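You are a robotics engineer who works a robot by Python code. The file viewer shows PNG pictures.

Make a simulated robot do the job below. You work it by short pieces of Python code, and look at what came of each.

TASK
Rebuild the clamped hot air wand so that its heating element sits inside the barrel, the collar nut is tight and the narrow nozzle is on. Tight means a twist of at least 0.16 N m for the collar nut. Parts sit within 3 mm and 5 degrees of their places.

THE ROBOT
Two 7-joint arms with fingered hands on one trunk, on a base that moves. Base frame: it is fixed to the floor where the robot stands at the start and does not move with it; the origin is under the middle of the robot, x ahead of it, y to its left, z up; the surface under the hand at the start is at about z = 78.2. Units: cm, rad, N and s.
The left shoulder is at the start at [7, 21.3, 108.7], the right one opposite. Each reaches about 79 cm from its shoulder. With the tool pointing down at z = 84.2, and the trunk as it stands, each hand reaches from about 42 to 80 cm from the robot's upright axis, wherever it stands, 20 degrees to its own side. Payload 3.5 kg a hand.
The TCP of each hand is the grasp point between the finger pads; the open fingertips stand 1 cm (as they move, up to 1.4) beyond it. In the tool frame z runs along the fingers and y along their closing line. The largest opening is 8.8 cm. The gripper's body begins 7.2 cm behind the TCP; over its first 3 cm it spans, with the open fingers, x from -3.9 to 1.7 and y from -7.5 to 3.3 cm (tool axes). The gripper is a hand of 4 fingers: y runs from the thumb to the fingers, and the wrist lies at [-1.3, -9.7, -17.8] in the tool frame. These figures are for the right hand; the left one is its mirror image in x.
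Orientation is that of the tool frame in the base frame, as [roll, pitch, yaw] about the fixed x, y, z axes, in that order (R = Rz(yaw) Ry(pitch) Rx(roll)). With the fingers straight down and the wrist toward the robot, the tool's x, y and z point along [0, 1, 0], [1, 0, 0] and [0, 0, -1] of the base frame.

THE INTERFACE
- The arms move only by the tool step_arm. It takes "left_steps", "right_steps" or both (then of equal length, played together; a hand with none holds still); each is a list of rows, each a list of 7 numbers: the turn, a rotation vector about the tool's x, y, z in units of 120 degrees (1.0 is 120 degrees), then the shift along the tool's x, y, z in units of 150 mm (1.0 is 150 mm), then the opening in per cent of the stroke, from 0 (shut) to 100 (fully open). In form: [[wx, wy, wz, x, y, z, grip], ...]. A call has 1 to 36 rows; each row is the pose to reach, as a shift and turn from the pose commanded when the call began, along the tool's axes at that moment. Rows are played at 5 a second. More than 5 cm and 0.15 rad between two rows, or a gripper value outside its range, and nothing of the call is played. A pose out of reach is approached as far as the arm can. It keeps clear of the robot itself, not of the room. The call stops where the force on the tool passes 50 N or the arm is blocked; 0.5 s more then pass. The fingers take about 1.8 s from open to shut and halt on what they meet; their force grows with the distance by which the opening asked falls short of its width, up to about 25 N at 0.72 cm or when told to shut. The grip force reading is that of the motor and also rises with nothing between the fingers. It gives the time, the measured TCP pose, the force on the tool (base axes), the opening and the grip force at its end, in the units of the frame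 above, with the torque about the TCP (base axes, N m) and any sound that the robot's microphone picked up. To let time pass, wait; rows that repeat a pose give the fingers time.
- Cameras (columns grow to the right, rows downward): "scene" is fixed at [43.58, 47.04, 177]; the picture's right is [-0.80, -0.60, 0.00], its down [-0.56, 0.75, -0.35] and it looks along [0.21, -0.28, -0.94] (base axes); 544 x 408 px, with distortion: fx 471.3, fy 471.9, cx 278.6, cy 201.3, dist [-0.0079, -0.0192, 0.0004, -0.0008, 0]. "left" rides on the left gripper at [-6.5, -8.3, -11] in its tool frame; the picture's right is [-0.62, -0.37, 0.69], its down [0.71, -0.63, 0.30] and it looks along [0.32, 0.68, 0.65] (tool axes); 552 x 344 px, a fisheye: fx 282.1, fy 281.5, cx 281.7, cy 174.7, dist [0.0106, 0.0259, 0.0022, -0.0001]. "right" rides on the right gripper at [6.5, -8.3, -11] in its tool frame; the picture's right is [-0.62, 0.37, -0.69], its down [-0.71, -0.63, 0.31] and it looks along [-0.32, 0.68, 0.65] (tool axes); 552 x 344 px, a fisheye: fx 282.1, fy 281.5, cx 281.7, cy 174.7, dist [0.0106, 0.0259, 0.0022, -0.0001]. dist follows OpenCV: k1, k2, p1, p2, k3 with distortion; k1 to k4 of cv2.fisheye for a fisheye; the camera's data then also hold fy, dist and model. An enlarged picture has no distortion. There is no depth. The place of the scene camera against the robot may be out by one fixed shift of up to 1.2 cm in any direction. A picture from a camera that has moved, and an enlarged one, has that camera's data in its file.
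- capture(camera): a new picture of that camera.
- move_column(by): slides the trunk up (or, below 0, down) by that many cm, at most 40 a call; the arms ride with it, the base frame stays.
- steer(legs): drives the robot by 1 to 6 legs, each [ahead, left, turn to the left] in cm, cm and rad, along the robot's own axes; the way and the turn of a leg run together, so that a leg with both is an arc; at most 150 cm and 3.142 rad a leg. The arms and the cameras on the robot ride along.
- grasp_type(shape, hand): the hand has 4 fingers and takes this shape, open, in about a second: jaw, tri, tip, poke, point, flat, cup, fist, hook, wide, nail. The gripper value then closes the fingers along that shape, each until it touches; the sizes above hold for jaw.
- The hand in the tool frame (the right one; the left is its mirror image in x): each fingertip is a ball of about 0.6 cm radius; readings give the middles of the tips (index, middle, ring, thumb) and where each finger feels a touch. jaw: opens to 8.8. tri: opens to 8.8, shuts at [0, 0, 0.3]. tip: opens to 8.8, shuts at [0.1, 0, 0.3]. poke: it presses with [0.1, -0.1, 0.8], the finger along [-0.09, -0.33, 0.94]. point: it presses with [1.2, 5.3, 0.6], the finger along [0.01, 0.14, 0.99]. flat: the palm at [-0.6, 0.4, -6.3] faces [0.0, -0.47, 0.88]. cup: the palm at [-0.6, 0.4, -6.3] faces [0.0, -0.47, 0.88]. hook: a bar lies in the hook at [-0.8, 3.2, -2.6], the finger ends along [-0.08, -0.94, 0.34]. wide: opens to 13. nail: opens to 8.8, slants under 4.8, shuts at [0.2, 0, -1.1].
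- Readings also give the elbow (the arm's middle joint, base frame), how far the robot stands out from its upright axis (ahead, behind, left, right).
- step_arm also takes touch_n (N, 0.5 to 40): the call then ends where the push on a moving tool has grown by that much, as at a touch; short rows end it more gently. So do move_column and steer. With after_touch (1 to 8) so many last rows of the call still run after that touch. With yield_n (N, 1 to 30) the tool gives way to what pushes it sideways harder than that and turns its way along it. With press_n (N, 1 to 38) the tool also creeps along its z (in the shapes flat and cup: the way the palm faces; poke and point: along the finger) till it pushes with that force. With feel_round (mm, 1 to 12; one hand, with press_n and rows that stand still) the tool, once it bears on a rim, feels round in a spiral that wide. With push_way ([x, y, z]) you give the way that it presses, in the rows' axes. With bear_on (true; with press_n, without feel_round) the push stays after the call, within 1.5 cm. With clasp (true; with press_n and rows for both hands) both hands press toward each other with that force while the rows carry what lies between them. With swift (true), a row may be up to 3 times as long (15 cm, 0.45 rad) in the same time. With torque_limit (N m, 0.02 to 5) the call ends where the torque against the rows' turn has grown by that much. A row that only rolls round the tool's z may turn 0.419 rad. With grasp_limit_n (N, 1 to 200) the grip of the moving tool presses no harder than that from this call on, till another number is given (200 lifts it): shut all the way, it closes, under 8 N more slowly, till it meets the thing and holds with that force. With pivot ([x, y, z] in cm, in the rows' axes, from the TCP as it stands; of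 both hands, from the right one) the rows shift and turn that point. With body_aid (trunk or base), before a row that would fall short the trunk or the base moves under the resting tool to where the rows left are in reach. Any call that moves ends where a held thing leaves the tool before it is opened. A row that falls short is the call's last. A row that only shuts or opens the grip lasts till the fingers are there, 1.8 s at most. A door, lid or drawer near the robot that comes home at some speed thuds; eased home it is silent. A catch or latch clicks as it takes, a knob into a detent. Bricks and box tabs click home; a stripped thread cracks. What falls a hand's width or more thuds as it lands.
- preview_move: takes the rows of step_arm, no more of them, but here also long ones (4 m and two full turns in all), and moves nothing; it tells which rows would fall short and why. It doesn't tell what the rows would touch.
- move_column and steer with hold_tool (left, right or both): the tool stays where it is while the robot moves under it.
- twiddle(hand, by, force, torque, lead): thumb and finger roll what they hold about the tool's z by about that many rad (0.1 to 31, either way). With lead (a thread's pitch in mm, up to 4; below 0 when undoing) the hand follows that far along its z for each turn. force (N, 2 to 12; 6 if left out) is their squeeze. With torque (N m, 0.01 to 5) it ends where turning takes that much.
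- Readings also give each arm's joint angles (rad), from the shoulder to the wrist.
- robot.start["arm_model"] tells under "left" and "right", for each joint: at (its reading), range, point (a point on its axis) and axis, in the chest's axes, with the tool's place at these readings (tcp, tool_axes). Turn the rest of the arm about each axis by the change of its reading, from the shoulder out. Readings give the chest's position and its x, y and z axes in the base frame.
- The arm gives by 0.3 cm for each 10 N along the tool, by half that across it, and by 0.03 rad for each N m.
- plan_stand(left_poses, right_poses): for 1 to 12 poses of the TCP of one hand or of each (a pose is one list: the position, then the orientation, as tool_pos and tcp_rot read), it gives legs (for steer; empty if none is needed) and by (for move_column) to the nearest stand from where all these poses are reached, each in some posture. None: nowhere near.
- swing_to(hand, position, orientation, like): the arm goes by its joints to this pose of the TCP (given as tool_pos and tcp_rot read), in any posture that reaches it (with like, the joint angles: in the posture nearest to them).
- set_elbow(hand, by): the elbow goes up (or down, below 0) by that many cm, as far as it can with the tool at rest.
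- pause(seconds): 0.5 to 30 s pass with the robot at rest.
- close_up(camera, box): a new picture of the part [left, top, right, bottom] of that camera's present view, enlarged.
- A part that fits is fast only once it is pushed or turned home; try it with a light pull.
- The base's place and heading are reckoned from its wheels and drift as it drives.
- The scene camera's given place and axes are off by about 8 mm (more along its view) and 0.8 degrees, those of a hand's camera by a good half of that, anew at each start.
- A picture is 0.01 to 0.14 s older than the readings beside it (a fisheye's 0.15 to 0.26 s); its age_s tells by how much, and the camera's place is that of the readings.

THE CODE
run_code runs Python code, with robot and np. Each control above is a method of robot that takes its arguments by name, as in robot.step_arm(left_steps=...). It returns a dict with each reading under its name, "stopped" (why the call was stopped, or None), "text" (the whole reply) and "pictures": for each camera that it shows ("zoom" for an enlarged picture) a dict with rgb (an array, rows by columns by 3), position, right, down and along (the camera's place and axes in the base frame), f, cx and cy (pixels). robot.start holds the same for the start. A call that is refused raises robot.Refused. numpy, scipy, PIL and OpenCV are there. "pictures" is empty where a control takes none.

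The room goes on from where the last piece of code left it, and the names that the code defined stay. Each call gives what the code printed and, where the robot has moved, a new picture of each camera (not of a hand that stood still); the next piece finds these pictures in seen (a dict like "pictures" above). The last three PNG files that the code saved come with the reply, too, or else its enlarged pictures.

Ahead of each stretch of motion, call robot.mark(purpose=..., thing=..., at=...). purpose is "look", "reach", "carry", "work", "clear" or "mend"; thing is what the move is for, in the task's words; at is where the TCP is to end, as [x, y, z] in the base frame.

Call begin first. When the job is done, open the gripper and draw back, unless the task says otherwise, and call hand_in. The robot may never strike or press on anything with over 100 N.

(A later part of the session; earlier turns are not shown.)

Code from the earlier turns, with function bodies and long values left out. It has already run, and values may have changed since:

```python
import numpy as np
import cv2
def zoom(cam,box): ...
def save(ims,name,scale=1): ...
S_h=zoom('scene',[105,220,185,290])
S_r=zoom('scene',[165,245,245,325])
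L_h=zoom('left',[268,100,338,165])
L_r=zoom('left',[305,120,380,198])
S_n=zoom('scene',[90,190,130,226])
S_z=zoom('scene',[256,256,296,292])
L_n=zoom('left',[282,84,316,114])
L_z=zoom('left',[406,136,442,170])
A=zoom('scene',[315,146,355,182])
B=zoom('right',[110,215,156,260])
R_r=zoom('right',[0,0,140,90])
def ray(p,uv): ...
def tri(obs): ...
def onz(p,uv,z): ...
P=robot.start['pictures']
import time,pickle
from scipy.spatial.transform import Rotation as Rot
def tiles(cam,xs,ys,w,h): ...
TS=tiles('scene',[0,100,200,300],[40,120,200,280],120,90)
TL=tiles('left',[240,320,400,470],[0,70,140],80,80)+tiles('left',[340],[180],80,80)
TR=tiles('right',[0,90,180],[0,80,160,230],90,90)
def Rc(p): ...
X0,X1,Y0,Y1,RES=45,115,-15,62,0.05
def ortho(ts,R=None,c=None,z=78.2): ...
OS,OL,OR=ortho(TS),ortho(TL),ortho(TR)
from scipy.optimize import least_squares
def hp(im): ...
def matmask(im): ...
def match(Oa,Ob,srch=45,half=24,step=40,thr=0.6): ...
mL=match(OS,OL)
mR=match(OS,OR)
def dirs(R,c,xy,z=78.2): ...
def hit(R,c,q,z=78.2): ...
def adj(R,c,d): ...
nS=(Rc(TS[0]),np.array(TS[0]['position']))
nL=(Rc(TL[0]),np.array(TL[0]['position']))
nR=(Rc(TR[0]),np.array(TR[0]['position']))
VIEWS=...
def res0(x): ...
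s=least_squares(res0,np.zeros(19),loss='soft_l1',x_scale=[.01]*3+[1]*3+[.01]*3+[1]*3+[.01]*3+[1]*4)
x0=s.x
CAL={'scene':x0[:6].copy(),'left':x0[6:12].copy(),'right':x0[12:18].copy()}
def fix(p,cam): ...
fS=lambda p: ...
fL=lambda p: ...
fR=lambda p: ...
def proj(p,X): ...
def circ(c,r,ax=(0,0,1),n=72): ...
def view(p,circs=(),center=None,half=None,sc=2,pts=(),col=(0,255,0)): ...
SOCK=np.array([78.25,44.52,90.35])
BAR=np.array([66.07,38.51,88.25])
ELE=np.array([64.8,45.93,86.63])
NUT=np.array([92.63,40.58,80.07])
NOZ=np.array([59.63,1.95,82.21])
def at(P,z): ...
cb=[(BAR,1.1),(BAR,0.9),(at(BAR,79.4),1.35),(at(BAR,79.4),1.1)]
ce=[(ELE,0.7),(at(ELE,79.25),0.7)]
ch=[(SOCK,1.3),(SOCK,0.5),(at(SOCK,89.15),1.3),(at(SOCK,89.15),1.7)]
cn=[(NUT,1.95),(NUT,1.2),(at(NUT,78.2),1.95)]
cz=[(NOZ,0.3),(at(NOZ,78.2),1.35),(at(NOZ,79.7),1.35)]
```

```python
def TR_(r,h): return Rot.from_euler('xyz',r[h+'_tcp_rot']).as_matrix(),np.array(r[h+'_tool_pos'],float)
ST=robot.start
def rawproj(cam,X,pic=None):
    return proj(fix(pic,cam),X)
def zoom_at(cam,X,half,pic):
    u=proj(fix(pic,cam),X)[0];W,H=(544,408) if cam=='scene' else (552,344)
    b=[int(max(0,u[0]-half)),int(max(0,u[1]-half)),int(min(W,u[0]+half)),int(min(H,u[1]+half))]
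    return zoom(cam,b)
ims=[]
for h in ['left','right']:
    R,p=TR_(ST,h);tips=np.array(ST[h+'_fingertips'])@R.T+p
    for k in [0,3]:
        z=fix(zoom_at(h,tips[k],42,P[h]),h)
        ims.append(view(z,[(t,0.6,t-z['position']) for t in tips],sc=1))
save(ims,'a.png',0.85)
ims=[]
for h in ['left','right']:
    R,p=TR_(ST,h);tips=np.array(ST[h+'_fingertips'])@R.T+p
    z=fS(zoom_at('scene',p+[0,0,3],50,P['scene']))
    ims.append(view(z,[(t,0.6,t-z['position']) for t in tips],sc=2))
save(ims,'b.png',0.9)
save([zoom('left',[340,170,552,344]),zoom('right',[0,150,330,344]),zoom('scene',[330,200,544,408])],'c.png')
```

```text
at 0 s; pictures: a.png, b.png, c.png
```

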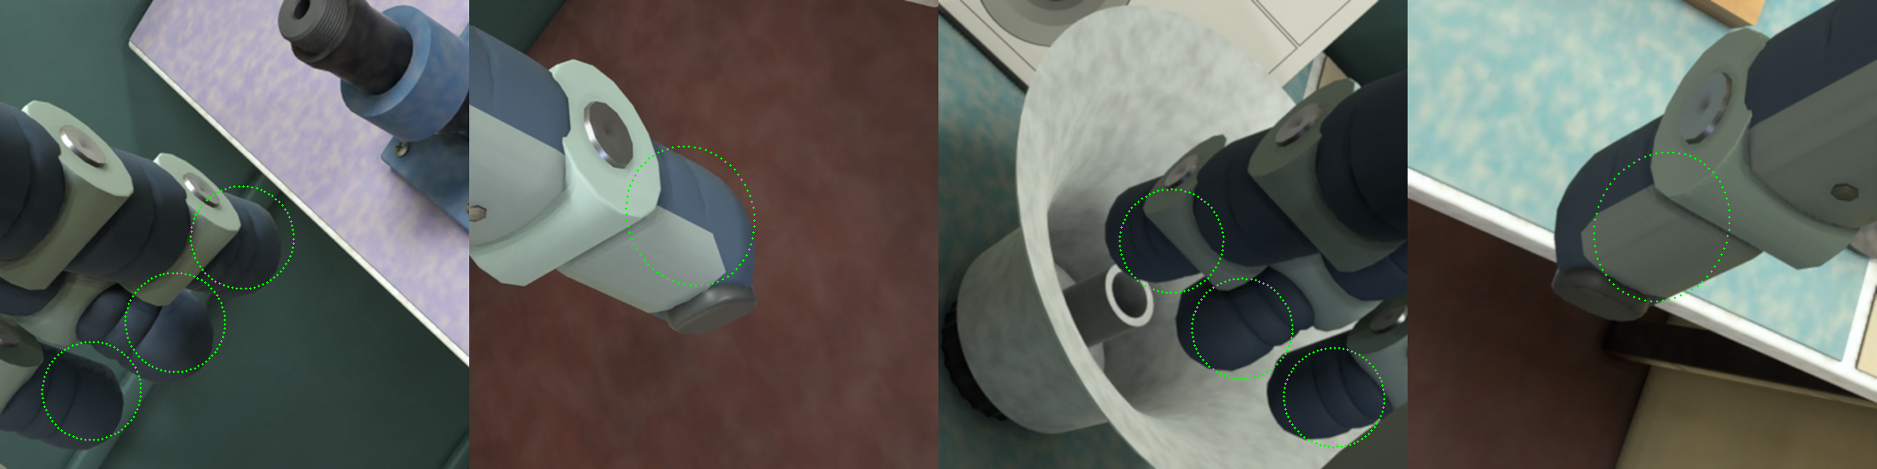

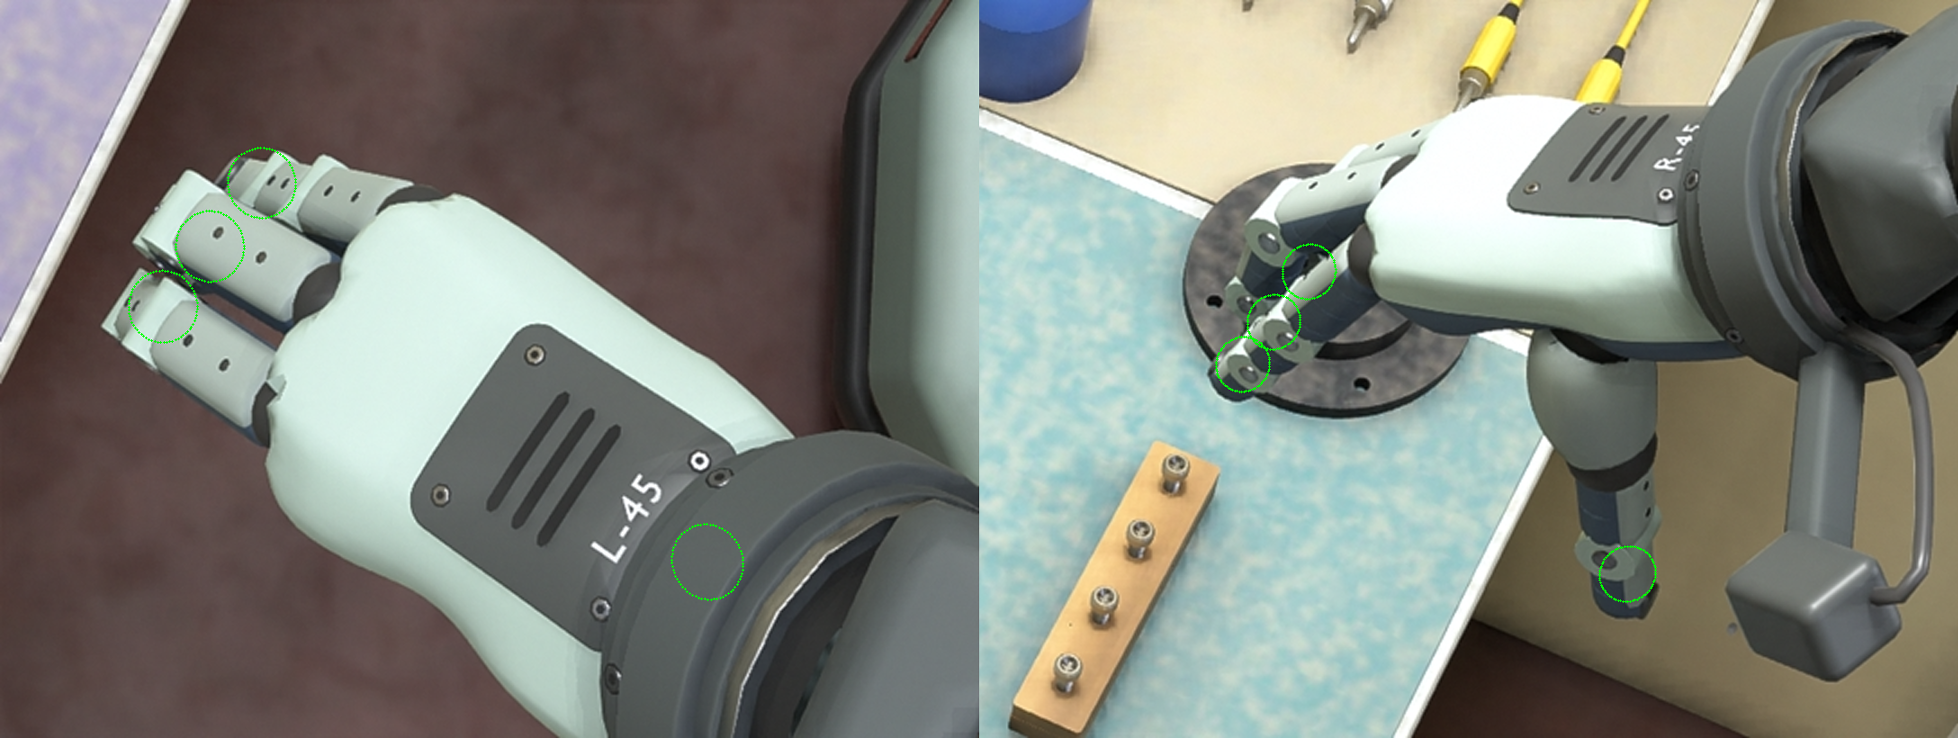

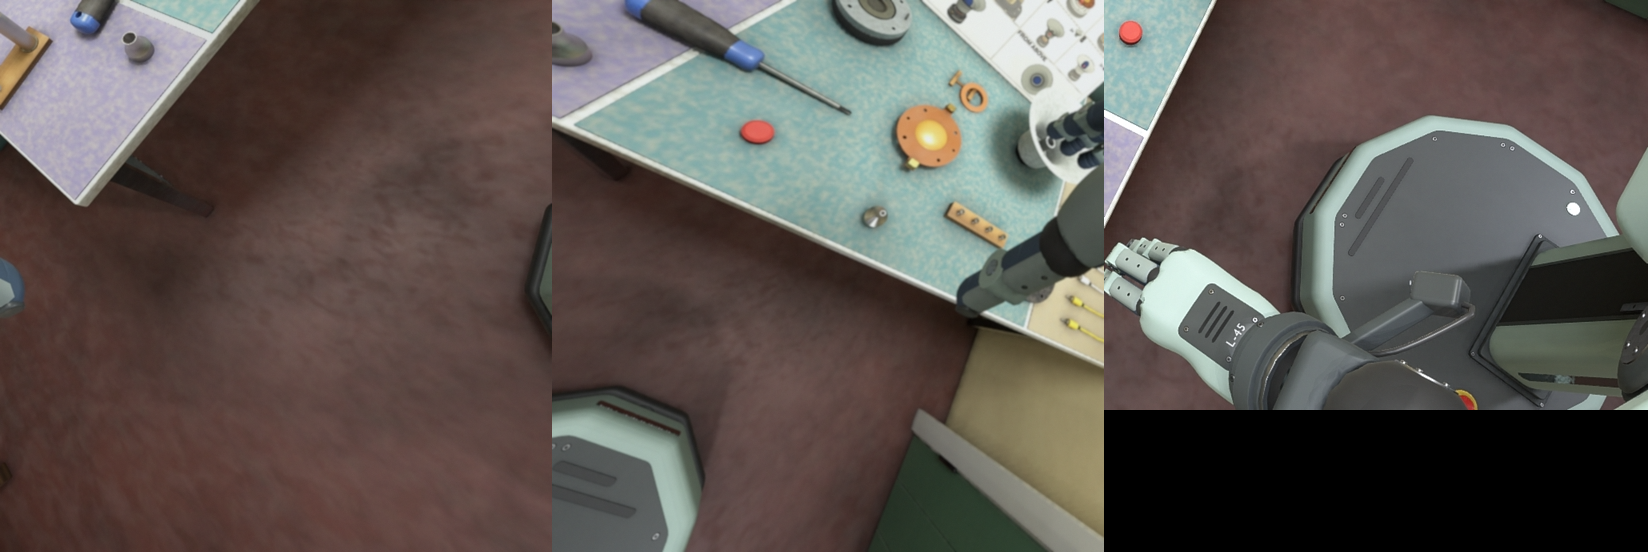

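```python
AM=ST['arm_model']
def fk(h,q):
    m=AM[h];R=np.eye(3);t=np.zeros(3);el=None
    for i in range(7):
        a=np.array(m['axis'][i]);a/=np.linalg.norm(a);p=np.array(m['point'][i])
        if i==3: el=R@p+t
        Ri=Rot.from_rotvec(a*(q[i]-m['at'][i])).as_matrix()
        t=R@(p-Ri@p)+t;R=R@Ri
    return R@np.array(m['tool_axes']).T,R@np.array(m['tcp'])+t,el
def ik(h,R,p,q0=None,w=0.02):
    m=AM[h];rg=np.array(m['range']);q0=np.array(m['at'] if q0 is None else q0);lo,hi=rg[:,0]+0.03,rg[:,1]-0.03
    def f(q):
        Rq,pq,_=fk(h,q);return np.r_[pq-p,Rot.from_matrix(Rq@R.T).as_rotvec()*30,(q-q0)*w]
    s=least_squares(f,np.clip(q0,lo+1e-3,hi-1e-3),bounds=(lo,hi),max_nfev=60)
    return s.x,float(np.linalg.norm(s.fun[:6]))
RD=np.array([[0,1,0],[1,0,0],[0,0,-1.]])
def Rz(d): return Rot.from_euler('z',d,degrees=True).as_matrix()
def ori(yaw,tilt=0,h='left'):
    # tilt: the index side of the hand goes up
    s=1 if h=='left' else -1
    return Rz(yaw)@RD@Rot.from_euler('y',-s*tilt,degrees=True).as_matrix()
print(ori(0,30))
def tochest(stand,R,p,dz=0):
    Rb=Rz(stand[2]);return Rb.T@R,Rb.T@(np.array(p)-[stand[0],stand[1],108.69+dz])
def test(stand,dz=0):
    print('stand',stand,dz)
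    for name,h,R,p in [('ele','left',ori(0),at(ELE,84)),('eleup','left',ori(0),at(ELE,97)),('bar','left',ori(0),at(BAR,85)),('barup','left',ori(0),at(BAR,106)),('sock','left',ori(0),at(SOCK,106)),('sock','left',ori(0),at(SOCK,95)),('nut','left',ori(30,33),at(NUT,79.3)),('noz','right',ori(40,0,'right'),at(SOCK,100))]:
        q,e=ik(h,*tochest(stand,R,p,dz));print(name,round(e,2),q,fk(h,q)[2])
    q=None
    for yaw in range(-45,151,15):
        q,e=ik('left',*tochest(stand,ori(yaw,35),at(SOCK,90.3),dz),q0=q);print(yaw,round(e,2),q,fk('left',q)[2])
u_=np.array([np.cos(np.radians(10.3)),np.sin(np.radians(10.3))]);v_=np.array([-u_[1],u_[0]])
b=28*u_+15*v_;test((b[0],b[1],10.3))
```

```text
[[ 0.    1.    0.  ]
 [ 0.87  0.   -0.5 ]
 [-0.5   0.   -0.87]]
stand (np.float64(24.866747835393923), np.float64(19.764737592260914), 10.3) 0
ele 0.0 [ 2.41 -0.35 -0.35  2.31 -0.59  0.49 -0.16] [27.54 12.01 19.08]
eleup 0.0 [ 2.86 -0.37 -0.37  2.32 -0.63  0.04 -0.11] [17.08 11.41 26.06]
bar 0.0 [ 2.56 -0.37  0.06  2.3  -0.19  0.43  0.15] [24.2  10.28 21.38]
barup 5.2 [ 2.94 -0.37 -0.25  2.   -0.65 -0.31  0.16] [15.03 11.1  26.67]
sock 0.0 [ 2.68 -0.37 -0.42  1.63 -0.7  -0.35  0.27] [21.54 11.54 23.86]
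sock 0.0 [ 2.51 -0.37 -0.33  1.77 -0.53 -0.07  0.17] [25.27 11.31 20.98]
nut 0.0 [ 1.81 -0.2  -0.19  1.07 -0.26  0.12  0.89] [35.57 15.74  4.18]
noz 0.0 [ 2.22 -0.3   0.94  1.02  0.7  -0.41 -0.46] [ 29.64 -10.51  15.34]
-45 0.0 [ 1.79  0.42  0.46  0.82 -0.77 -1.16 -0.3 ] [34.07 32.02  3.66]
-30 0.0 [ 2.01  0.4   0.15  1.15 -0.79 -0.74 -0.2 ] [32.68 32.24  9.13]
-15 0.0 [ 2.17  0.39  0.05  1.44 -0.66 -0.44 -0.18] [30.98 32.09 13.13]
0 0.0 [ 2.28  0.36  0.03  1.67 -0.52 -0.16 -0.09] [29.53 31.51 15.93]
15 0.0 [ 2.36  0.31  0.04  1.84 -0.36  0.11  0.09] [28.52 30.17 18.02]
30 0.0 [ 2.41  0.23  0.1   1.96 -0.13  0.33  0.38] [28.05 27.58 19.62]
45 0.0 [2.43 0.1  0.19 2.02 0.17 0.43 0.81] [28.   23.42 20.57]
60 0.0 [ 2.42 -0.06  0.28  2.01  0.48  0.37  1.26] [28.07 18.46 20.44]
75 0.0 [ 2.39 -0.19  0.36  1.93  0.71  0.18  1.59] [28.18 14.43 19.37]
90 0.0 [ 2.34 -0.29  0.41  1.79  0.88 -0.07  1.79] [28.58 11.61 17.66]
105 0.0 [ 2.26 -0.37  0.41  1.59  1.03 -0.33  1.89] [29.28  9.37 15.25]
120 0.0 [ 2.07 -0.37  0.49  1.23  1.38 -0.47  1.78] [31.62  9.18 10.78]
135 2.93 [ 2.03 -0.37  0.44  1.12  1.44 -0.62  1.84] [32.12  9.3   9.7 ]
150 5.92 [ 2.01 -0.37  0.36  1.08  1.44 -0.8   1.96] [32.36  9.49  9.29]
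at 0 s; pictures: none, as the robot has not moved
```

```python
def ikm(h,R,p,q0=None):
    m=AM[h];rg=np.array(m['range']).copy();rg[3,0]=0.45;q0=np.array([2.3,0.1,0,1.6,0,0,0] if q0 is None else q0,float)
    def f(q):
        Rq,pq,_=fk(h,q);mg=np.minimum(q-rg[:,0],rg[:,1]-q)
        return np.r_[(pq-p),Rot.from_matrix(Rq@R.T).as_rotvec()*30,np.maximum(0,0.4-mg)*0.5,(q-q0)*0.003]
    s=least_squares(f,q0,method='lm',max_nfev=200);q=s.x
    return q,float(np.minimum(q-rg[:,0],rg[:,1]-q).min()-np.linalg.norm(s.fun[:6]))
def score(u,v,hd,dz,yaw=-5):
    b=u*u_+v*v_;st=(b[0],b[1],hd);o=[]
    for name,h,R,p in [('ele','left',ori(yaw),at(ELE,84)),('eleup','left',ori(yaw),at(ELE,97)),('barup','left',ori(yaw),at(BAR,103)),('sock','left',ori(yaw),at(SOCK,105)),('nut','left',ori(25,33),at(NUT,79.3)),('t0','left',ori(-25,33),at(SOCK,90)),('t1','left',ori(95,33),at(SOCK,90)),('noz','right',ori(45,0,'right'),at(SOCK,102))]:
        o.append(ikm(h,*tochest(st,R,p,dz))[1])
    return np.array(o)
t0=time.time()
for u,v,hd in [(28,15,10.3),(26,13,10.3),(28,10,10.3),(30,10,10.3),(28,10,20),(28,15,0),(28,8,25)]:
    for dz in [0,6,12]:
        print(u,v,hd,dz,score(u,v,hd,dz))
print(time.time()-t0)
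```

```text
28 15 10.3 0 [0.2  0.04 0.32 0.4  0.47 0.84 0.23 0.14]
28 15 10.3 6 [0.28 0.17 0.24 0.4  0.4  0.79 0.22 0.2 ]
28 15 10.3 12 [0.4  0.2  0.22 0.41 0.03 0.67 0.21 0.23]
26 13 10.3 0 [ 0.29  0.12  0.39  0.4   0.43  0.7   0.28 -0.03]
26 13 10.3 6 [0.37 0.26 0.31 0.39 0.19 0.63 0.27 0.02]
26 13 10.3 12 [ 0.48  0.31  0.29  0.44 -1.17  0.49  0.27  0.05]
28 10 10.3 0 [ 0.25  0.14  0.3   0.25  0.57  0.79  0.34 -0.11]
28 10 10.3 6 [ 0.32  0.2   0.21  0.34  0.42  0.72  0.33 -0.07]
28 10 10.3 12 [ 0.43  0.23  0.17  0.46  0.08  0.59  0.32 -0.05]
30 10 10.3 0 [ 0.17  0.11  0.22  0.19  0.59  0.82  0.34 -0.04]
30 10 10.3 6 [0.25 0.12 0.13 0.29 0.57 0.81 0.32 0.01]
30 10 10.3 12 [0.38 0.15 0.1  0.41 0.34 0.72 0.31 0.04]
28 10 20 0 [0.37 0.15 0.4  0.4  0.25 0.54 0.22 0.23]
28 10 20 6 [ 0.44  0.32  0.38  0.4  -0.23  0.46  0.21  0.28]
28 10 20 12 [ 0.48  0.36  0.35  0.4  -2.52  0.4   0.21  0.32]
28 15 0 0 [ 0.07  0.06 -0.24  0.16  0.69  0.69  0.36 -0.2 ]
28 15 0 6 [ 0.16  0.03  0.08  0.25  0.68  0.84  0.35 -0.17]
28 15 0 12 [ 0.3   0.06  0.04  0.38  0.48  0.78  0.33 -0.16]
28 8 25 0 [ 0.46  0.2   0.4   0.4  -0.22  0.39  0.2   0.29]
28 8 25 6 [ 0.46  0.37  0.4   0.4  -1.92  0.3   0.19  0.35]
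28 8 25 12 [ 0.43  0.45  0.4   0.4  -4.15  0.08  0.2   0.38]
19.341512441635132
at 0 s; pictures: none, as the robot has not moved
```

```python
from scipy.interpolate import CubicSpline,PchipInterpolator
LAST=dict(ST);GRIP={'left':100.,'right':100.}
def upd(r,show=True):
    global LAST
    LAST=r
    if show: print(r['text'])
    return r
def pose(h): return TR_(LAST,h)
def plan(h,wps,vmax=3.6,wmax=0.11,n=None,start=None):
    """wps: list of (R,p,grip); smooth path with eased start and end"""
    R0,p0=pose(h) if start is None else start
    K=[np.r_[0,0,0,p0,GRIP[h]]]+[np.r_[Rot.from_matrix(R0.T@R).as_rotvec(),p,g] for R,p,g in wps];K=np.array(K)
    d=np.maximum(np.maximum(np.linalg.norm(np.diff(K[:,3:6],axis=0),axis=1)/vmax,np.linalg.norm(np.diff(K[:,:3],axis=0),axis=1)/wmax),0.3)
    s=np.r_[0,np.cumsum(d)];f=PchipInterpolator(s,K)
    if n is None: n=int(np.ceil(s[-1]*1.25))+1
    t=np.linspace(0,1,401);vel=np.minimum(1,np.minimum(t,1-t)/0.2+0.12);c=np.r_[0,np.cumsum(vel[1:]+vel[:-1])];c/=c[-1]
    Q=f(np.interp(np.arange(1,n+1)/n,t,c)*s[-1])
    return [list(np.r_[q[:3]/np.radians(120),R0.T@(q[3:6]-p0)/15,np.clip(q[6],0,100)]) for q in Q]
def run(h,rows,show=True,**kw):
    r=robot.step_arm(**{h+'_steps':[[float(a) for a in x] for x in rows]},**kw);GRIP[h]=rows[-1][6];return upd(r,show)
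def prev(h,rows):
    r=robot.preview_move(**{h+'_steps':[[float(a) for a in x] for x in rows]});print(r['text']);return r
def pct(w): return 100*w/8.8
Rn=ori(20,0,'right')
tgt=at(NOZ,85.5)+Rn@[0.0,0,0]
rows=plan('right',[(Rn,tgt,pct(4.6))]);print(len(rows));prev('right',rows)
robot.mark(purpose='reach',thing='narrow nozzle',at=[59.6,1.95,79.7])
upd(robot.grasp_type(shape='tri',hand='right'))
rows=plan('right',[(Rn,tgt,pct(4.6))])
r=run('right',rows)
```

```text
10
every row is in reach
right fingertips at the last pose, as now bent (base frame): [[64.0, 4.0, 85.4], [64.6, 2.8, 85.3], [65.0, 1.4, 85.5], [54.9, 0.2, 85.4]]
time_s: 0.9
left_tool_pos: [39.39, 40.14, 113.84]
left_tcp_rot: [-3.141, 0.001, 1.572]
left_wrist_force: [0.2, 0.0, 0.0]
left_ft_torque: [-0.01, -0.01, 0.0]
left_gripper_width: 8.75
left_grasp_force: 0.0
left_shape: jaw
left_fingertips: [[-0.5, 4.85, 0.24], [0.92, 4.94, 0.35], [2.26, 4.99, 0.06], [0.01, -4.94, 0.09]]
left_joint angles: [2.965, -0.119, -1.119, 1.888, -1.0, -0.599, -0.202]
left_elbow: [13.21, 20.04, 137.79]
right_tool_pos: [56.17, 0.62, 110.82]
right_tcp_rot: [-3.14, 0.001, 1.569]
right_wrist_force: [-0.1, -0.2, -0.2]
right_ft_torque: [0.04, -0.01, 0.0]
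right_gripper_width: 8.64
right_grasp_force: 0.1
right_shape: tri
right_fingertips: [[0.68, 4.86, 0.24], [-0.66, 4.97, 0.29], [-2.15, -0.56, -4.41], [-0.01, -5.01, 0.07]]
right_joint angles: [2.531, -0.066, 0.946, 1.26, 1.035, -0.487, -0.211]
right_elbow: [25.05, -16.97, 131.6]
trunk travel left (down, up): [-65.0, 19.0]
robot x, y, heading: [0.2, -0.27, -0.0]
stands out: [62.6, 26.5, 45.7, 27.3]
chest position: [0.21, 0.1, 108.69]
chest axes: [[1.0, 0.0, -0.0025], [0.0, 1.0, -0.0011], [0.0025, 0.0011, 1.0]]
time_s: 4.0
left_tool_pos: [39.39, 40.13, 113.85]
left_tcp_rot: [-3.141, 0.001, 1.572]
left_wrist_force: [-0.4, 0.2, -0.5]
left_ft_torque: [-0.02, 0.01, -0.03]
left_gripper_width: 8.75
left_grasp_force: 0.1
left_shape: jaw
left_fingertips: [[-0.5, 4.85, 0.24], [0.92, 4.94, 0.35], [2.26, 4.99, 0.06], [0.01, -4.94, 0.09]]
left_joint angles: [2.965, -0.119, -1.119, 1.89, -1.0, -0.599, -0.204]
left_elbow: [13.38, 20.42, 137.63]
right_tool_pos: [59.85, 2.07, 85.49]
right_tcp_rot: [3.139, 0.0, 1.919]
right_wrist_force: [-0.3, 1.2, 0.6]
right_ft_torque: [0.01, -0.01, 0.03]
right_gripper_width: 4.55
right_grasp_force: 0.0
right_shape: tri
right_fingertips: [[0.75, 2.87, 0.41], [-0.83, 2.92, 0.23], [-2.11, -0.59, -4.67], [-0.02, -2.92, 0.33]]
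right_joint angles: [2.033, 0.002, 0.784, 1.414, 0.565, 0.024, -0.401]
right_elbow: [34.08, -19.5, 119.98]
right joints allow a turn about the tool's z of: [0.873, -1.396]
trunk travel left (down, up): [-65.0, 19.0]
robot x, y, heading: [0.2, -0.27, -0.0]
stands out: [65.6, 26.5, 45.7, 27.7]
chest position: [0.24, 0.08, 108.73]
chest axes: [[1.0, 0.0, -0.0029], [0.0, 1.0, -0.001], [0.0029, 0.001, 1.0]]
at 4 s; pictures: scene, right
```

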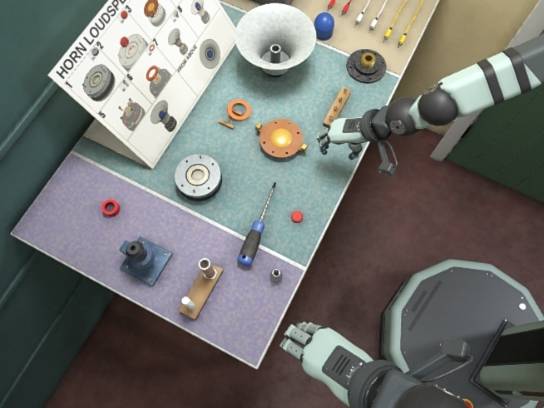

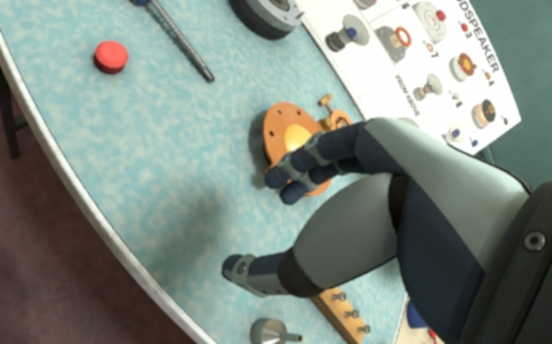

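```python
print({k:{a:b for a,b in v.items() if a!='rgb'} for k,v in seen.items()})
z1=fS(zoom('scene',[290,95,410,195]));z2=fR(zoom('right',[160,190,340,344]))
cz=[(NOZ,0.33),(at(NOZ,78.2),1.3),(at(NOZ,79.7),1.3)]
save([view(z1,cz,sc=2),view(z2,cz,sc=1.5)],'a.png')
```

```text
{'scene': {'position': array([ 43.58,  47.04, 177.  ]), 'right': array([-0.8, -0.6,  0. ]), 'down': array([-0.56,  0.75, -0.35]), 'along': array([ 0.21, -0.28, -0.94]), 'f': 471.3, 'cx': 278.6, 'cy': 201.3, 'fy': 471.9, 'dist': array([-0.01, -0.02,  0.  , -0.  ,  0.  ]), 'model': 'radial', 'age_s': 0.029}, 'right': {'position': array([49.83,  5.36, 96.49]), 'right': array([ 0.56, -0.46,  0.7 ]), 'down': array([-0.35, -0.89, -0.31]), 'along': array([ 0.76, -0.07, -0.65]), 'f': 282.1, 'cx': 281.7, 'cy': 174.7, 'fy': 281.5, 'dist': array([ 0.01,  0.03,  0.  , -0.  ]), 'model': 'fisheye', 'age_s': 0.191}, 'left': {'position': array([ 31.12,  33.55, 124.73]), 'right': array([-0.37, -0.62, -0.69]), 'down': array([-0.63,  0.71, -0.3 ]), 'along': array([ 0.68,  0.32, -0.66]), 'f': 282.1, 'cx': 281.7, 'cy': 174.7, 'fy': 281.5, 'dist': array([ 0.01,  0.03,  0.  , -0.  ]), 'model': 'fisheye', 'age_s': 0.23}}
at 4 s; pictures: a.png
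```

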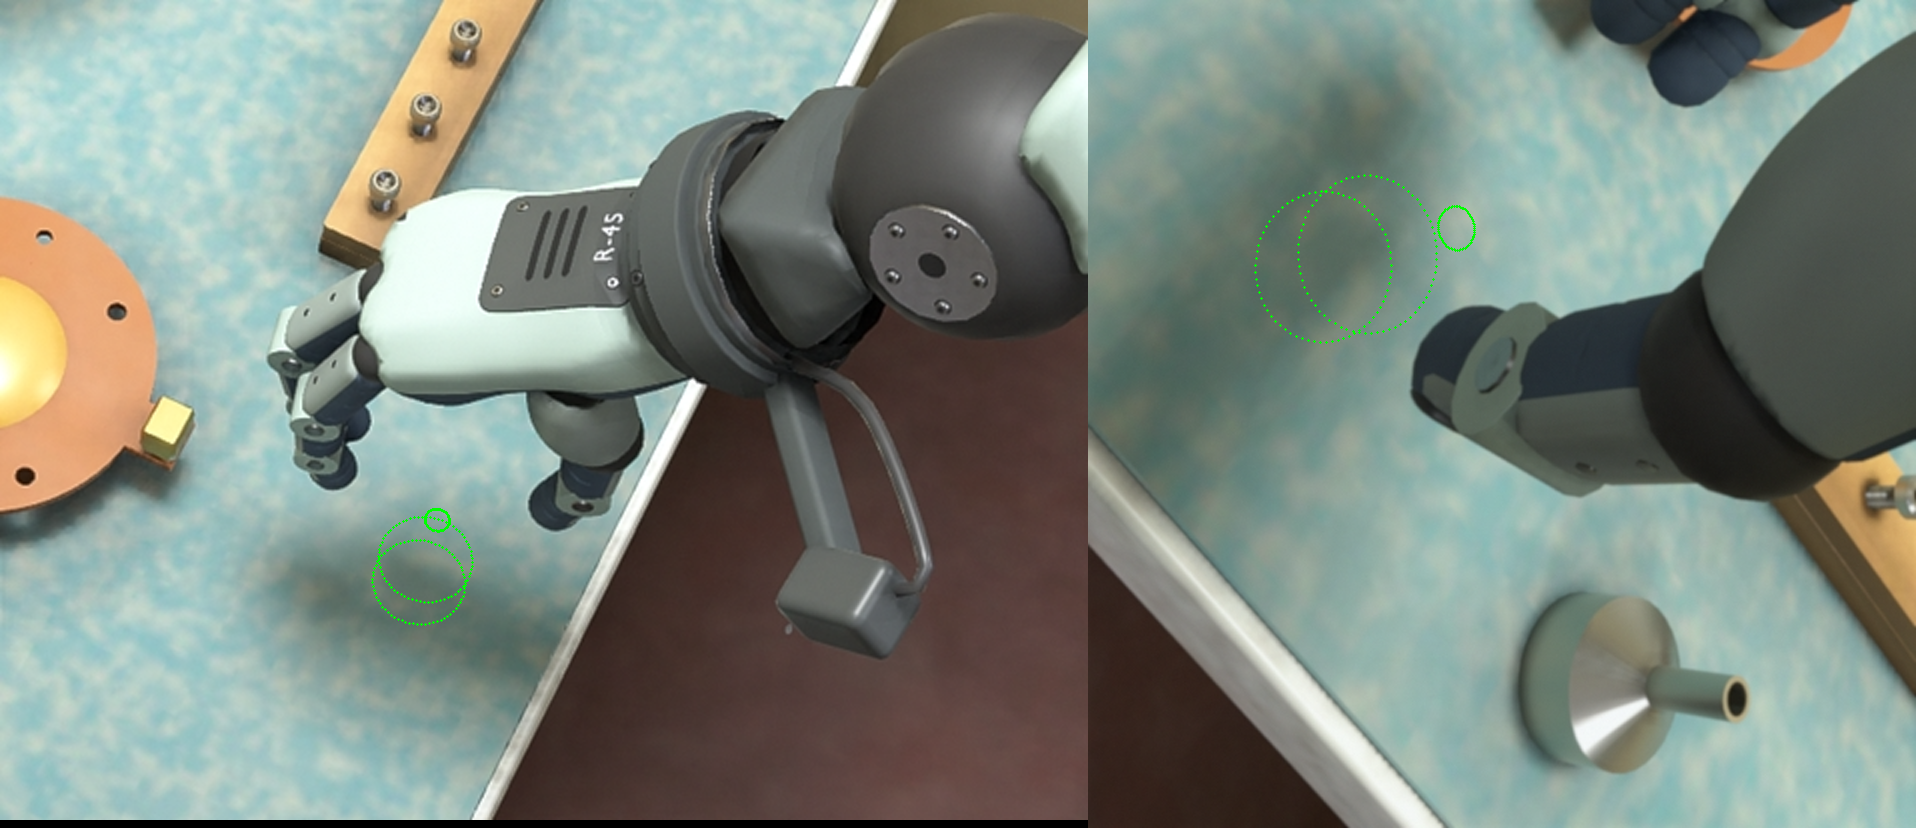

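```python
def addview(h,ts,stand=0,T=None,srch=45):
    """register a hand view against the scene map"""
    nom=(Rc(ts[0]),np.array(ts[0]['position'],float))
    cur=adj(*nom,CAL[h])
    if T is not None: cur=(T[0]@cur[0],T[0]@cur[1]+T[1])
    S=adj(*nS,CAL['scene'])
    Oa=ortho(TS,*S);Ob=ortho(ts,*cur)
    m=match(Oa,Ob,srch=srch,step=24,half=20)
    print('matches',len(m),'median shift',np.median(m[:,2:4]-m[:,:2],0))
    VIEWS.append(dict(cam=h,nom=nom,qs=dirs(*S,m[:,:2]),qh=dirs(*cur,m[:,2:4]),stand=stand))
    return Oa,Ob
BASE={}
def Tb(b): return Rot.from_rotvec(b[:3]).as_matrix(),np.array(b[3:6])
def ba():
    global CAL,ZT,VC
    ns=max(v['stand'] for v in VIEWS);nv=len(VIEWS)
    def un(x): return x[:6],{'left':x[6:12],'right':x[12:18]},x[18],x[19:19+6*ns].reshape(-1,6),x[19+6*ns:].reshape(-1,6)
    def cam(v,H,Bs,e):
        R,c=adj(*v['nom'],H[v['cam']]+e)
        if v['stand']>0:
            Rb,t=Tb(Bs[v['stand']-1]);R,c=Rb@R,Rb@(c-PIV)+PIV+t
        return R,c
    def f(x):
        s,H,dz,Bs,E=un(x);S=adj(*nS,s);o=[]
        for v,e in zip(VIEWS,E):
            r=(hit(*S,v['qs'],78.2+dz)-hit(*cam(v,H,Bs,e),v['qh'],78.2+dz))/0.02
            n=np.linalg.norm(r,axis=1,keepdims=True);o.append((r/np.sqrt(1+n)).ravel())
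        o+=[s[:3]/0.009,s[3:6]/np.array([.5,.5,.9])]+[H[h]/np.array([.005]*3+[.3]*3) for h in H]+[[dz/0.15],(Bs/np.array([.001,.001,.03,1.5,1.5,.05])).ravel(),(E/np.array([.001]*3+[.03]*3)).ravel()]
        return np.concatenate(o)
    x=np.zeros(19+6*ns+6*nv);x[:6]=CAL['scene'];x[6:12]=CAL['left'];x[12:18]=CAL['right']
    s=least_squares(f,x,x_scale='jac');sc,H,dz,Bs,E=un(s.x)
    CAL={'scene':sc.copy(),'left':H['left'].copy(),'right':H['right'].copy()};ZT=78.2+dz
    for i,b in enumerate(Bs): BASE[i+1]=b.copy()
    VC=E.copy()
    sd=np.sqrt(np.diag(np.linalg.inv(s.jac.T@s.jac)))
    for k,o in zip(CAL,[0,6,12]): print(k,np.degrees(CAL[k][:3]),CAL[k][3:],'sd',np.degrees(sd[o:o+3]),sd[o+3:o+6])
    print('table',round(ZT,2),'base',[(np.degrees(b[:3]),b[3:]) for b in Bs]);print('view res',np.c_[np.degrees(E[:,:3]),E[:,3:]])
PIV=np.array([70,40,80.])
def remeasure():
    global SOCK,BAR,ELE,NUT
    SOCK=tri([(fS(S_h),(201,162)),(fL(L_h),(651-544,180)),(fR(R_r),(395/1.5,17/1.5))])[0]
    BAR=tri([(fS(S_r),(270,96)),(fL(L_r),(759-544,91)),(fR(R_r),(153/1.5,205/1.5))])[0]
    ELE=tri([(fS(S_r),(172,284)),(fL(L_r),(630-544,348))])[0]
    NUT=tri([(fS(S_n),(202/.75,143/.75)),(fL(L_n),((602-408)/.75,205/.75)),(fR(R_r),(723/1.5,313/1.5))])[0]
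    print('SOCK',SOCK,'BAR',BAR,'ELE',ELE,'NUT',NUT,'NOZ0',tri([(fS(A),(295,141)),(fR(B),(886-544,231))])[0])
ts=tiles('right',[20,140],[0,110,220],125,124)
Oa,Ob=addview('right',ts);ba();remeasure()
z2=fR(zoom('right',[230,290,320,344]))
print(onz(fR(seen['right']),(298,338),82.2))
d=np.abs(cv2.GaussianBlur(seen['scene']['rgb'],(0,0),1).astype(int)-cv2.GaussianBlur(P['scene']['rgb'],(0,0),1)).clip(0,63).astype(np.uint8)*4
save([z2,d],'a.png',1.5)
```

```text
matches 95 median shift [0.04 0.07]
scene [-0.18  0.6  -0.52] [ 0.24 -0.17  0.48] sd [0.06 0.08 0.17] [0.17 0.18 0.2 ]
left [ 0.13 -0.08  0.09] [-0.04  0.25  0.21] sd [0.13 0.08 0.13] [0.14 0.12 0.15]
right [ 0.12 -0.2   0.18] [0.23 0.47 0.41] sd [0.13 0.07 0.12] [0.12 0.12 0.13]
table 78.32 base []
view res [[ 0.01 -0.    0.   -0.    0.    0.  ]
 [-0.02  0.05 -0.03  0.    0.01 -0.01]
 [ 0.02 -0.06  0.03  0.   -0.01  0.01]]
SOCK [78.19 44.26 90.46] BAR [66.05 38.28 88.36] ELE [64.82 45.68 86.69] NUT [92.5  40.33 80.22] NOZ0 [59.58  1.9  82.39]
[59.92 -6.9  82.2 ]
at 4 s; pictures: a.png
```

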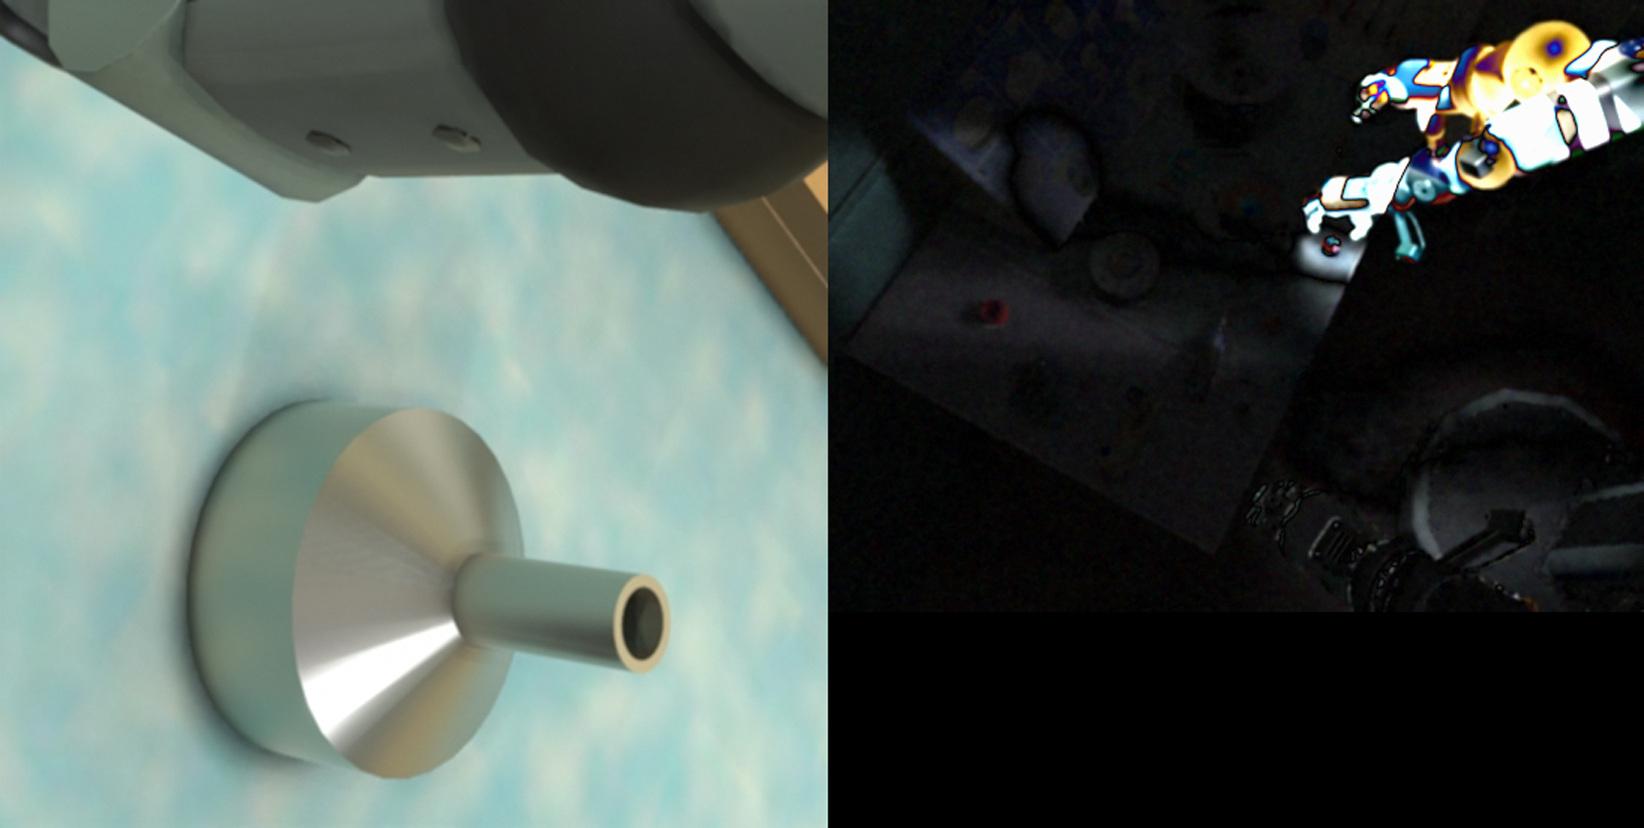

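```python
NOZ=onz(z2,(642/1.5,623/1.5),ZT+4.05);print(NOZ)
cz=[(NOZ,0.33),(at(NOZ,ZT),1.3),(at(NOZ,ZT+1.5),1.3),(at(NOZ,ZT+2.5),0.35)]
save([view(z2,cz,sc=1.5)],'a.png')
print('screw',tri([(fS(P['scene']),(332,120)),(fR(P['right']),(200,237))]), onz(z1,(383/2,185/2),81))
```

```text
[59.94 -6.93 82.37]
screw (array([66.3 , -6.05, 81.33]), [0.08, 0.08]) [67.02 -6.37 81.  ]
at 4 s; pictures: a.png
```

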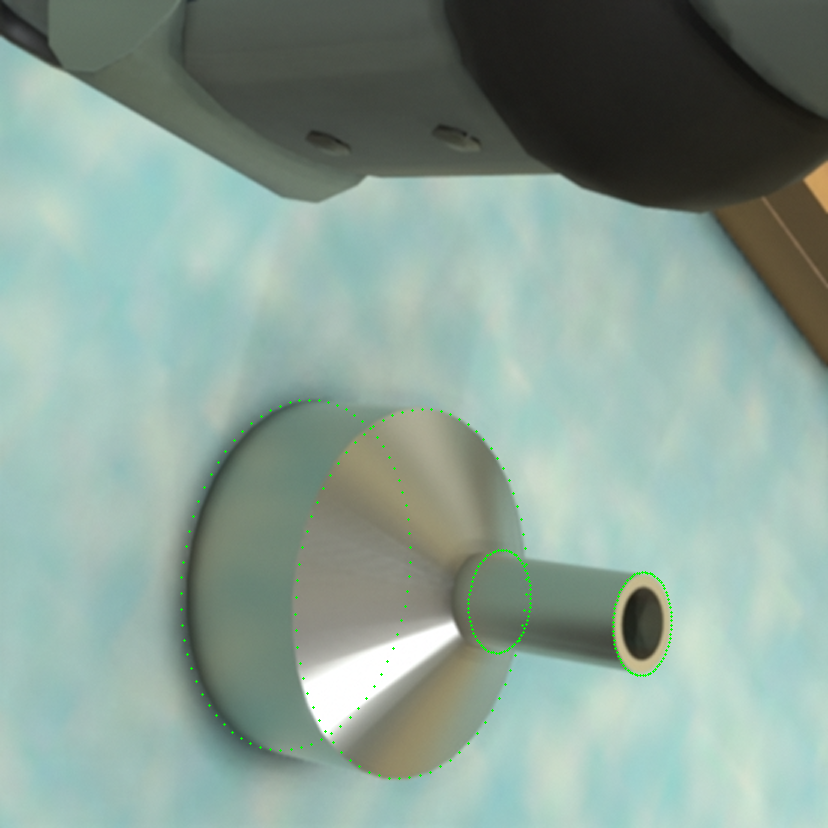

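```python
def brief(r,h):
    print('t',r['time_s'],'stopped',r['stopped'])
    for k in ['tool_pos','tcp_rot','wrist_force','ft_torque','gripper_width','grasp_force','fingertips','joint angles']: print(' ',k,r[h+'_'+k])
    for l in r['text'].split('\n'):
        if not any(l.startswith(a) for a in ['left_','right_','time_s','trunk travel','robot x','stands out','chest']) or 'touch' in l or 'mean' in l: print(' >',l)
robot.mark(purpose='reach',thing='narrow nozzle',at=[float(NOZ[0]),float(NOZ[1]),79.65])
Rn=ori(20,0,'right');c=NOZ+[-0.08,-0.04,0]
rows=plan('right',[(Rn,at(c,84.2)+[0,0.5,0],pct(4.6)),(Rn,at(c,82.2),pct(4.4)),(Rn,at(c,79.65),pct(4.2))],vmax=1.8)
print(len(rows));r=run('right',rows,show=False);brief(r,'right')
z=fR(zoom('right',[210,170,330,290]));save([view(z,cz,sc=1.5)],'a.png')
```

```text
11
t 7.3 stopped None
  tool_pos [59.46, -6.98, 79.76]
  tcp_rot [-3.14, 0.0, 1.921]
  wrist_force [0.0, -0.1, 0.3]
  ft_torque [0.02, 0.03, 0.0]
  gripper_width 4.14
  grasp_force 0.2
  fingertips [[0.74, 2.7, 0.32], [-0.72, 2.68, 0.33], [-2.11, -0.59, -4.67], [-0.01, -2.66, 0.32]]
  joint angles [1.953, 0.215, 0.663, 1.538, 0.403, 0.152, -0.559]
 > right joints allow a turn about the tool's z of: [1.396, -1.571]
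at 7 s; pictures: scene, right, a.png
```

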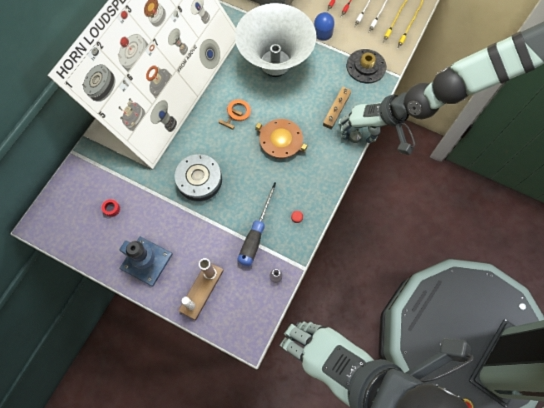

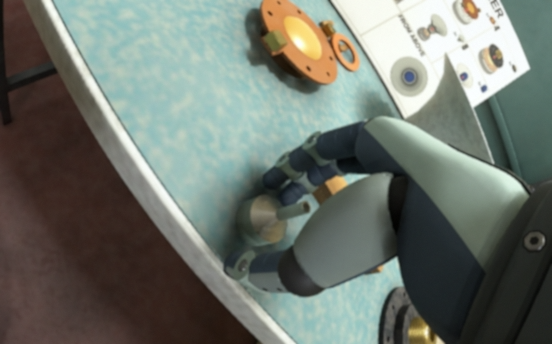

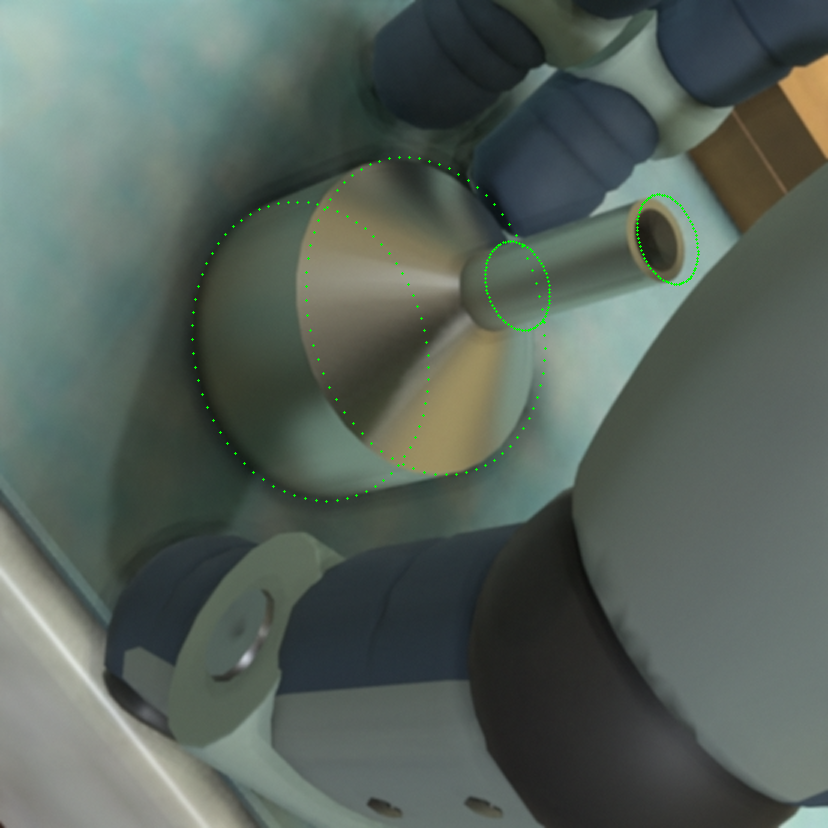

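```python
ts=tiles('right',[60,165],[0,105],110,110)
Oa,Ob=addview('right',ts);ba();remeasure()
zz=z
NOZ=tri([(fR(zoom('right',[210,170,330,290])),(657/1.5,241/1.5))]*1+[(z2,(642/1.5,623/1.5))])[0];print(NOZ)
R,p=pose('right');zn=fR(zoom('right',[210,170,330,290]))
N2=onz(zn,(657/1.5,241/1.5),ZT+4.0);print(N2,R.T@(N2-p))
cz=[(N2,0.33),(at(N2,ZT),1.28),(at(N2,ZT+1.5),1.28)]
tips=np.array(LAST['right_fingertips'])@R.T+p
save([view(zn,cz+[(t,0.6,t-zn['position']) for t in tips],sc=1.5)],'a.png')
```

```text
matches 30 median shift [0.02 0.01]
scene [-0.21  0.52 -0.65] [ 0.26 -0.18  0.19] sd [0.06 0.07 0.14] [0.17 0.17 0.18]
left [ 0.03 -0.14  0.  ] [-0.1   0.3   0.12] sd [0.12 0.08 0.11] [0.14 0.12 0.14]
right [ 0.23 -0.24  0.12] [0.29 0.42 0.39] sd [0.11 0.06 0.1 ] [0.12 0.11 0.13]
table 78.27 base []
view res [[ 0.   -0.01  0.   -0.    0.    0.  ]
 [-0.    0.05 -0.05  0.    0.01 -0.01]
 [ 0.   -0.05 -0.01 -0.02 -0.    0.06]
 [ 0.01 -0.01  0.06  0.02  0.   -0.05]]
SOCK [78.25 44.46 90.45] BAR [66.08 38.43 88.35] ELE [64.83 45.85 86.66] NUT [92.61 40.56 80.18] NOZ0 [59.67  1.94 82.37]
[59.87 -6.86 82.43]
[60.05 -6.9  82.27] [-0.13  0.58 -2.51]
at 7 s; pictures: a.png
```

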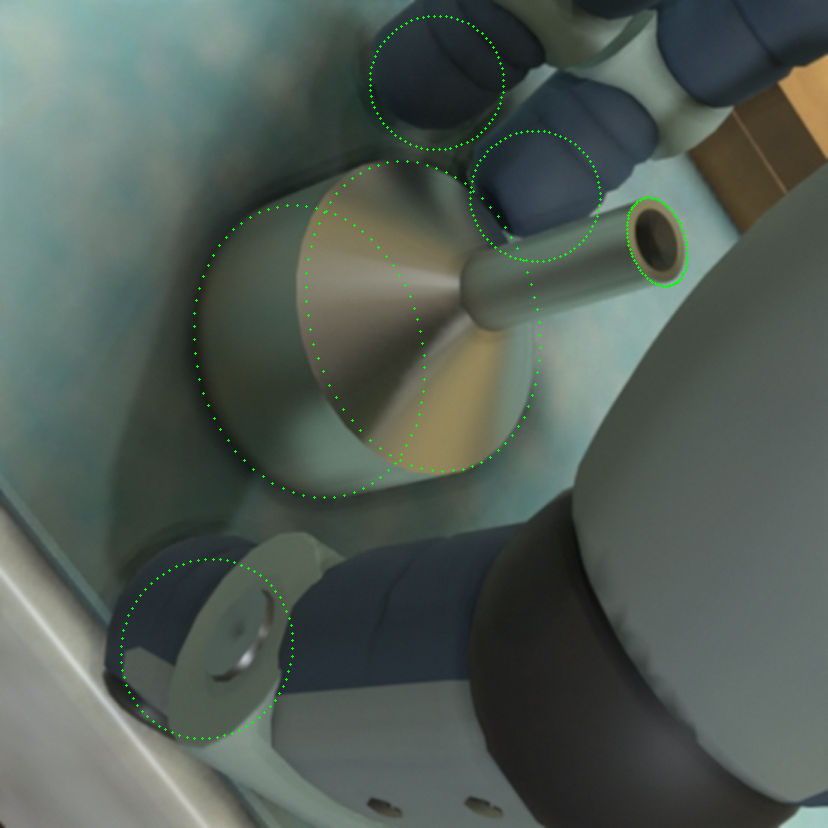

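```python
def row(dp=(0,0,0),g=0,w=(0,0,0)): return list(np.r_[np.array(w)/np.radians(120),np.array(dp)/15,g])
d=[-0.06,0.42,0.22]
rows=[row(np.array(d)*0.6,pct(3.9)),row(d,pct(3.5)),row(d,pct(3.1)),row(d,0)]
r=run('right',rows,show=False,grasp_limit_n=14);brief(r,'right')
zn=fR(zoom('right',[210,170,330,290]));R,p=pose('right');tips=np.array(LAST['right_fingertips'])@R.T+p
save([view(zn,cz+[(t,0.6,t-zn['position']) for t in tips],sc=1.5)],'a.png')
```

```text
t 9.2 stopped None
  tool_pos [59.88, -7.0, 79.55]
  tcp_rot [-3.14, 0.0, 1.921]
  wrist_force [-0.4, -1.0, -0.1]
  ft_torque [0.02, 0.02, 0.01]
  gripper_width 1.97
  grasp_force 14.5
  fingertips [[0.81, 1.43, 0.27], [-0.78, 1.63, 0.29], [-2.09, -0.62, -4.8], [0.15, -1.6, 0.14]]
  joint angles [1.944, 0.206, 0.663, 1.513, 0.4, 0.14, -0.564]
 > left_mean force: [0.13, 0.05, -0.08]
 > right_mean force: [0.07, 0.25, 0.03]
 > right_touch: [[0.4, 1.08, 0.28], [-0.7, 1.3, 0.33], -, [0.02, -1.22, 0.15]]
 > right joints allow a turn about the tool's z of: [1.396, -1.571]
at 9 s; pictures: scene, right, a.png
```

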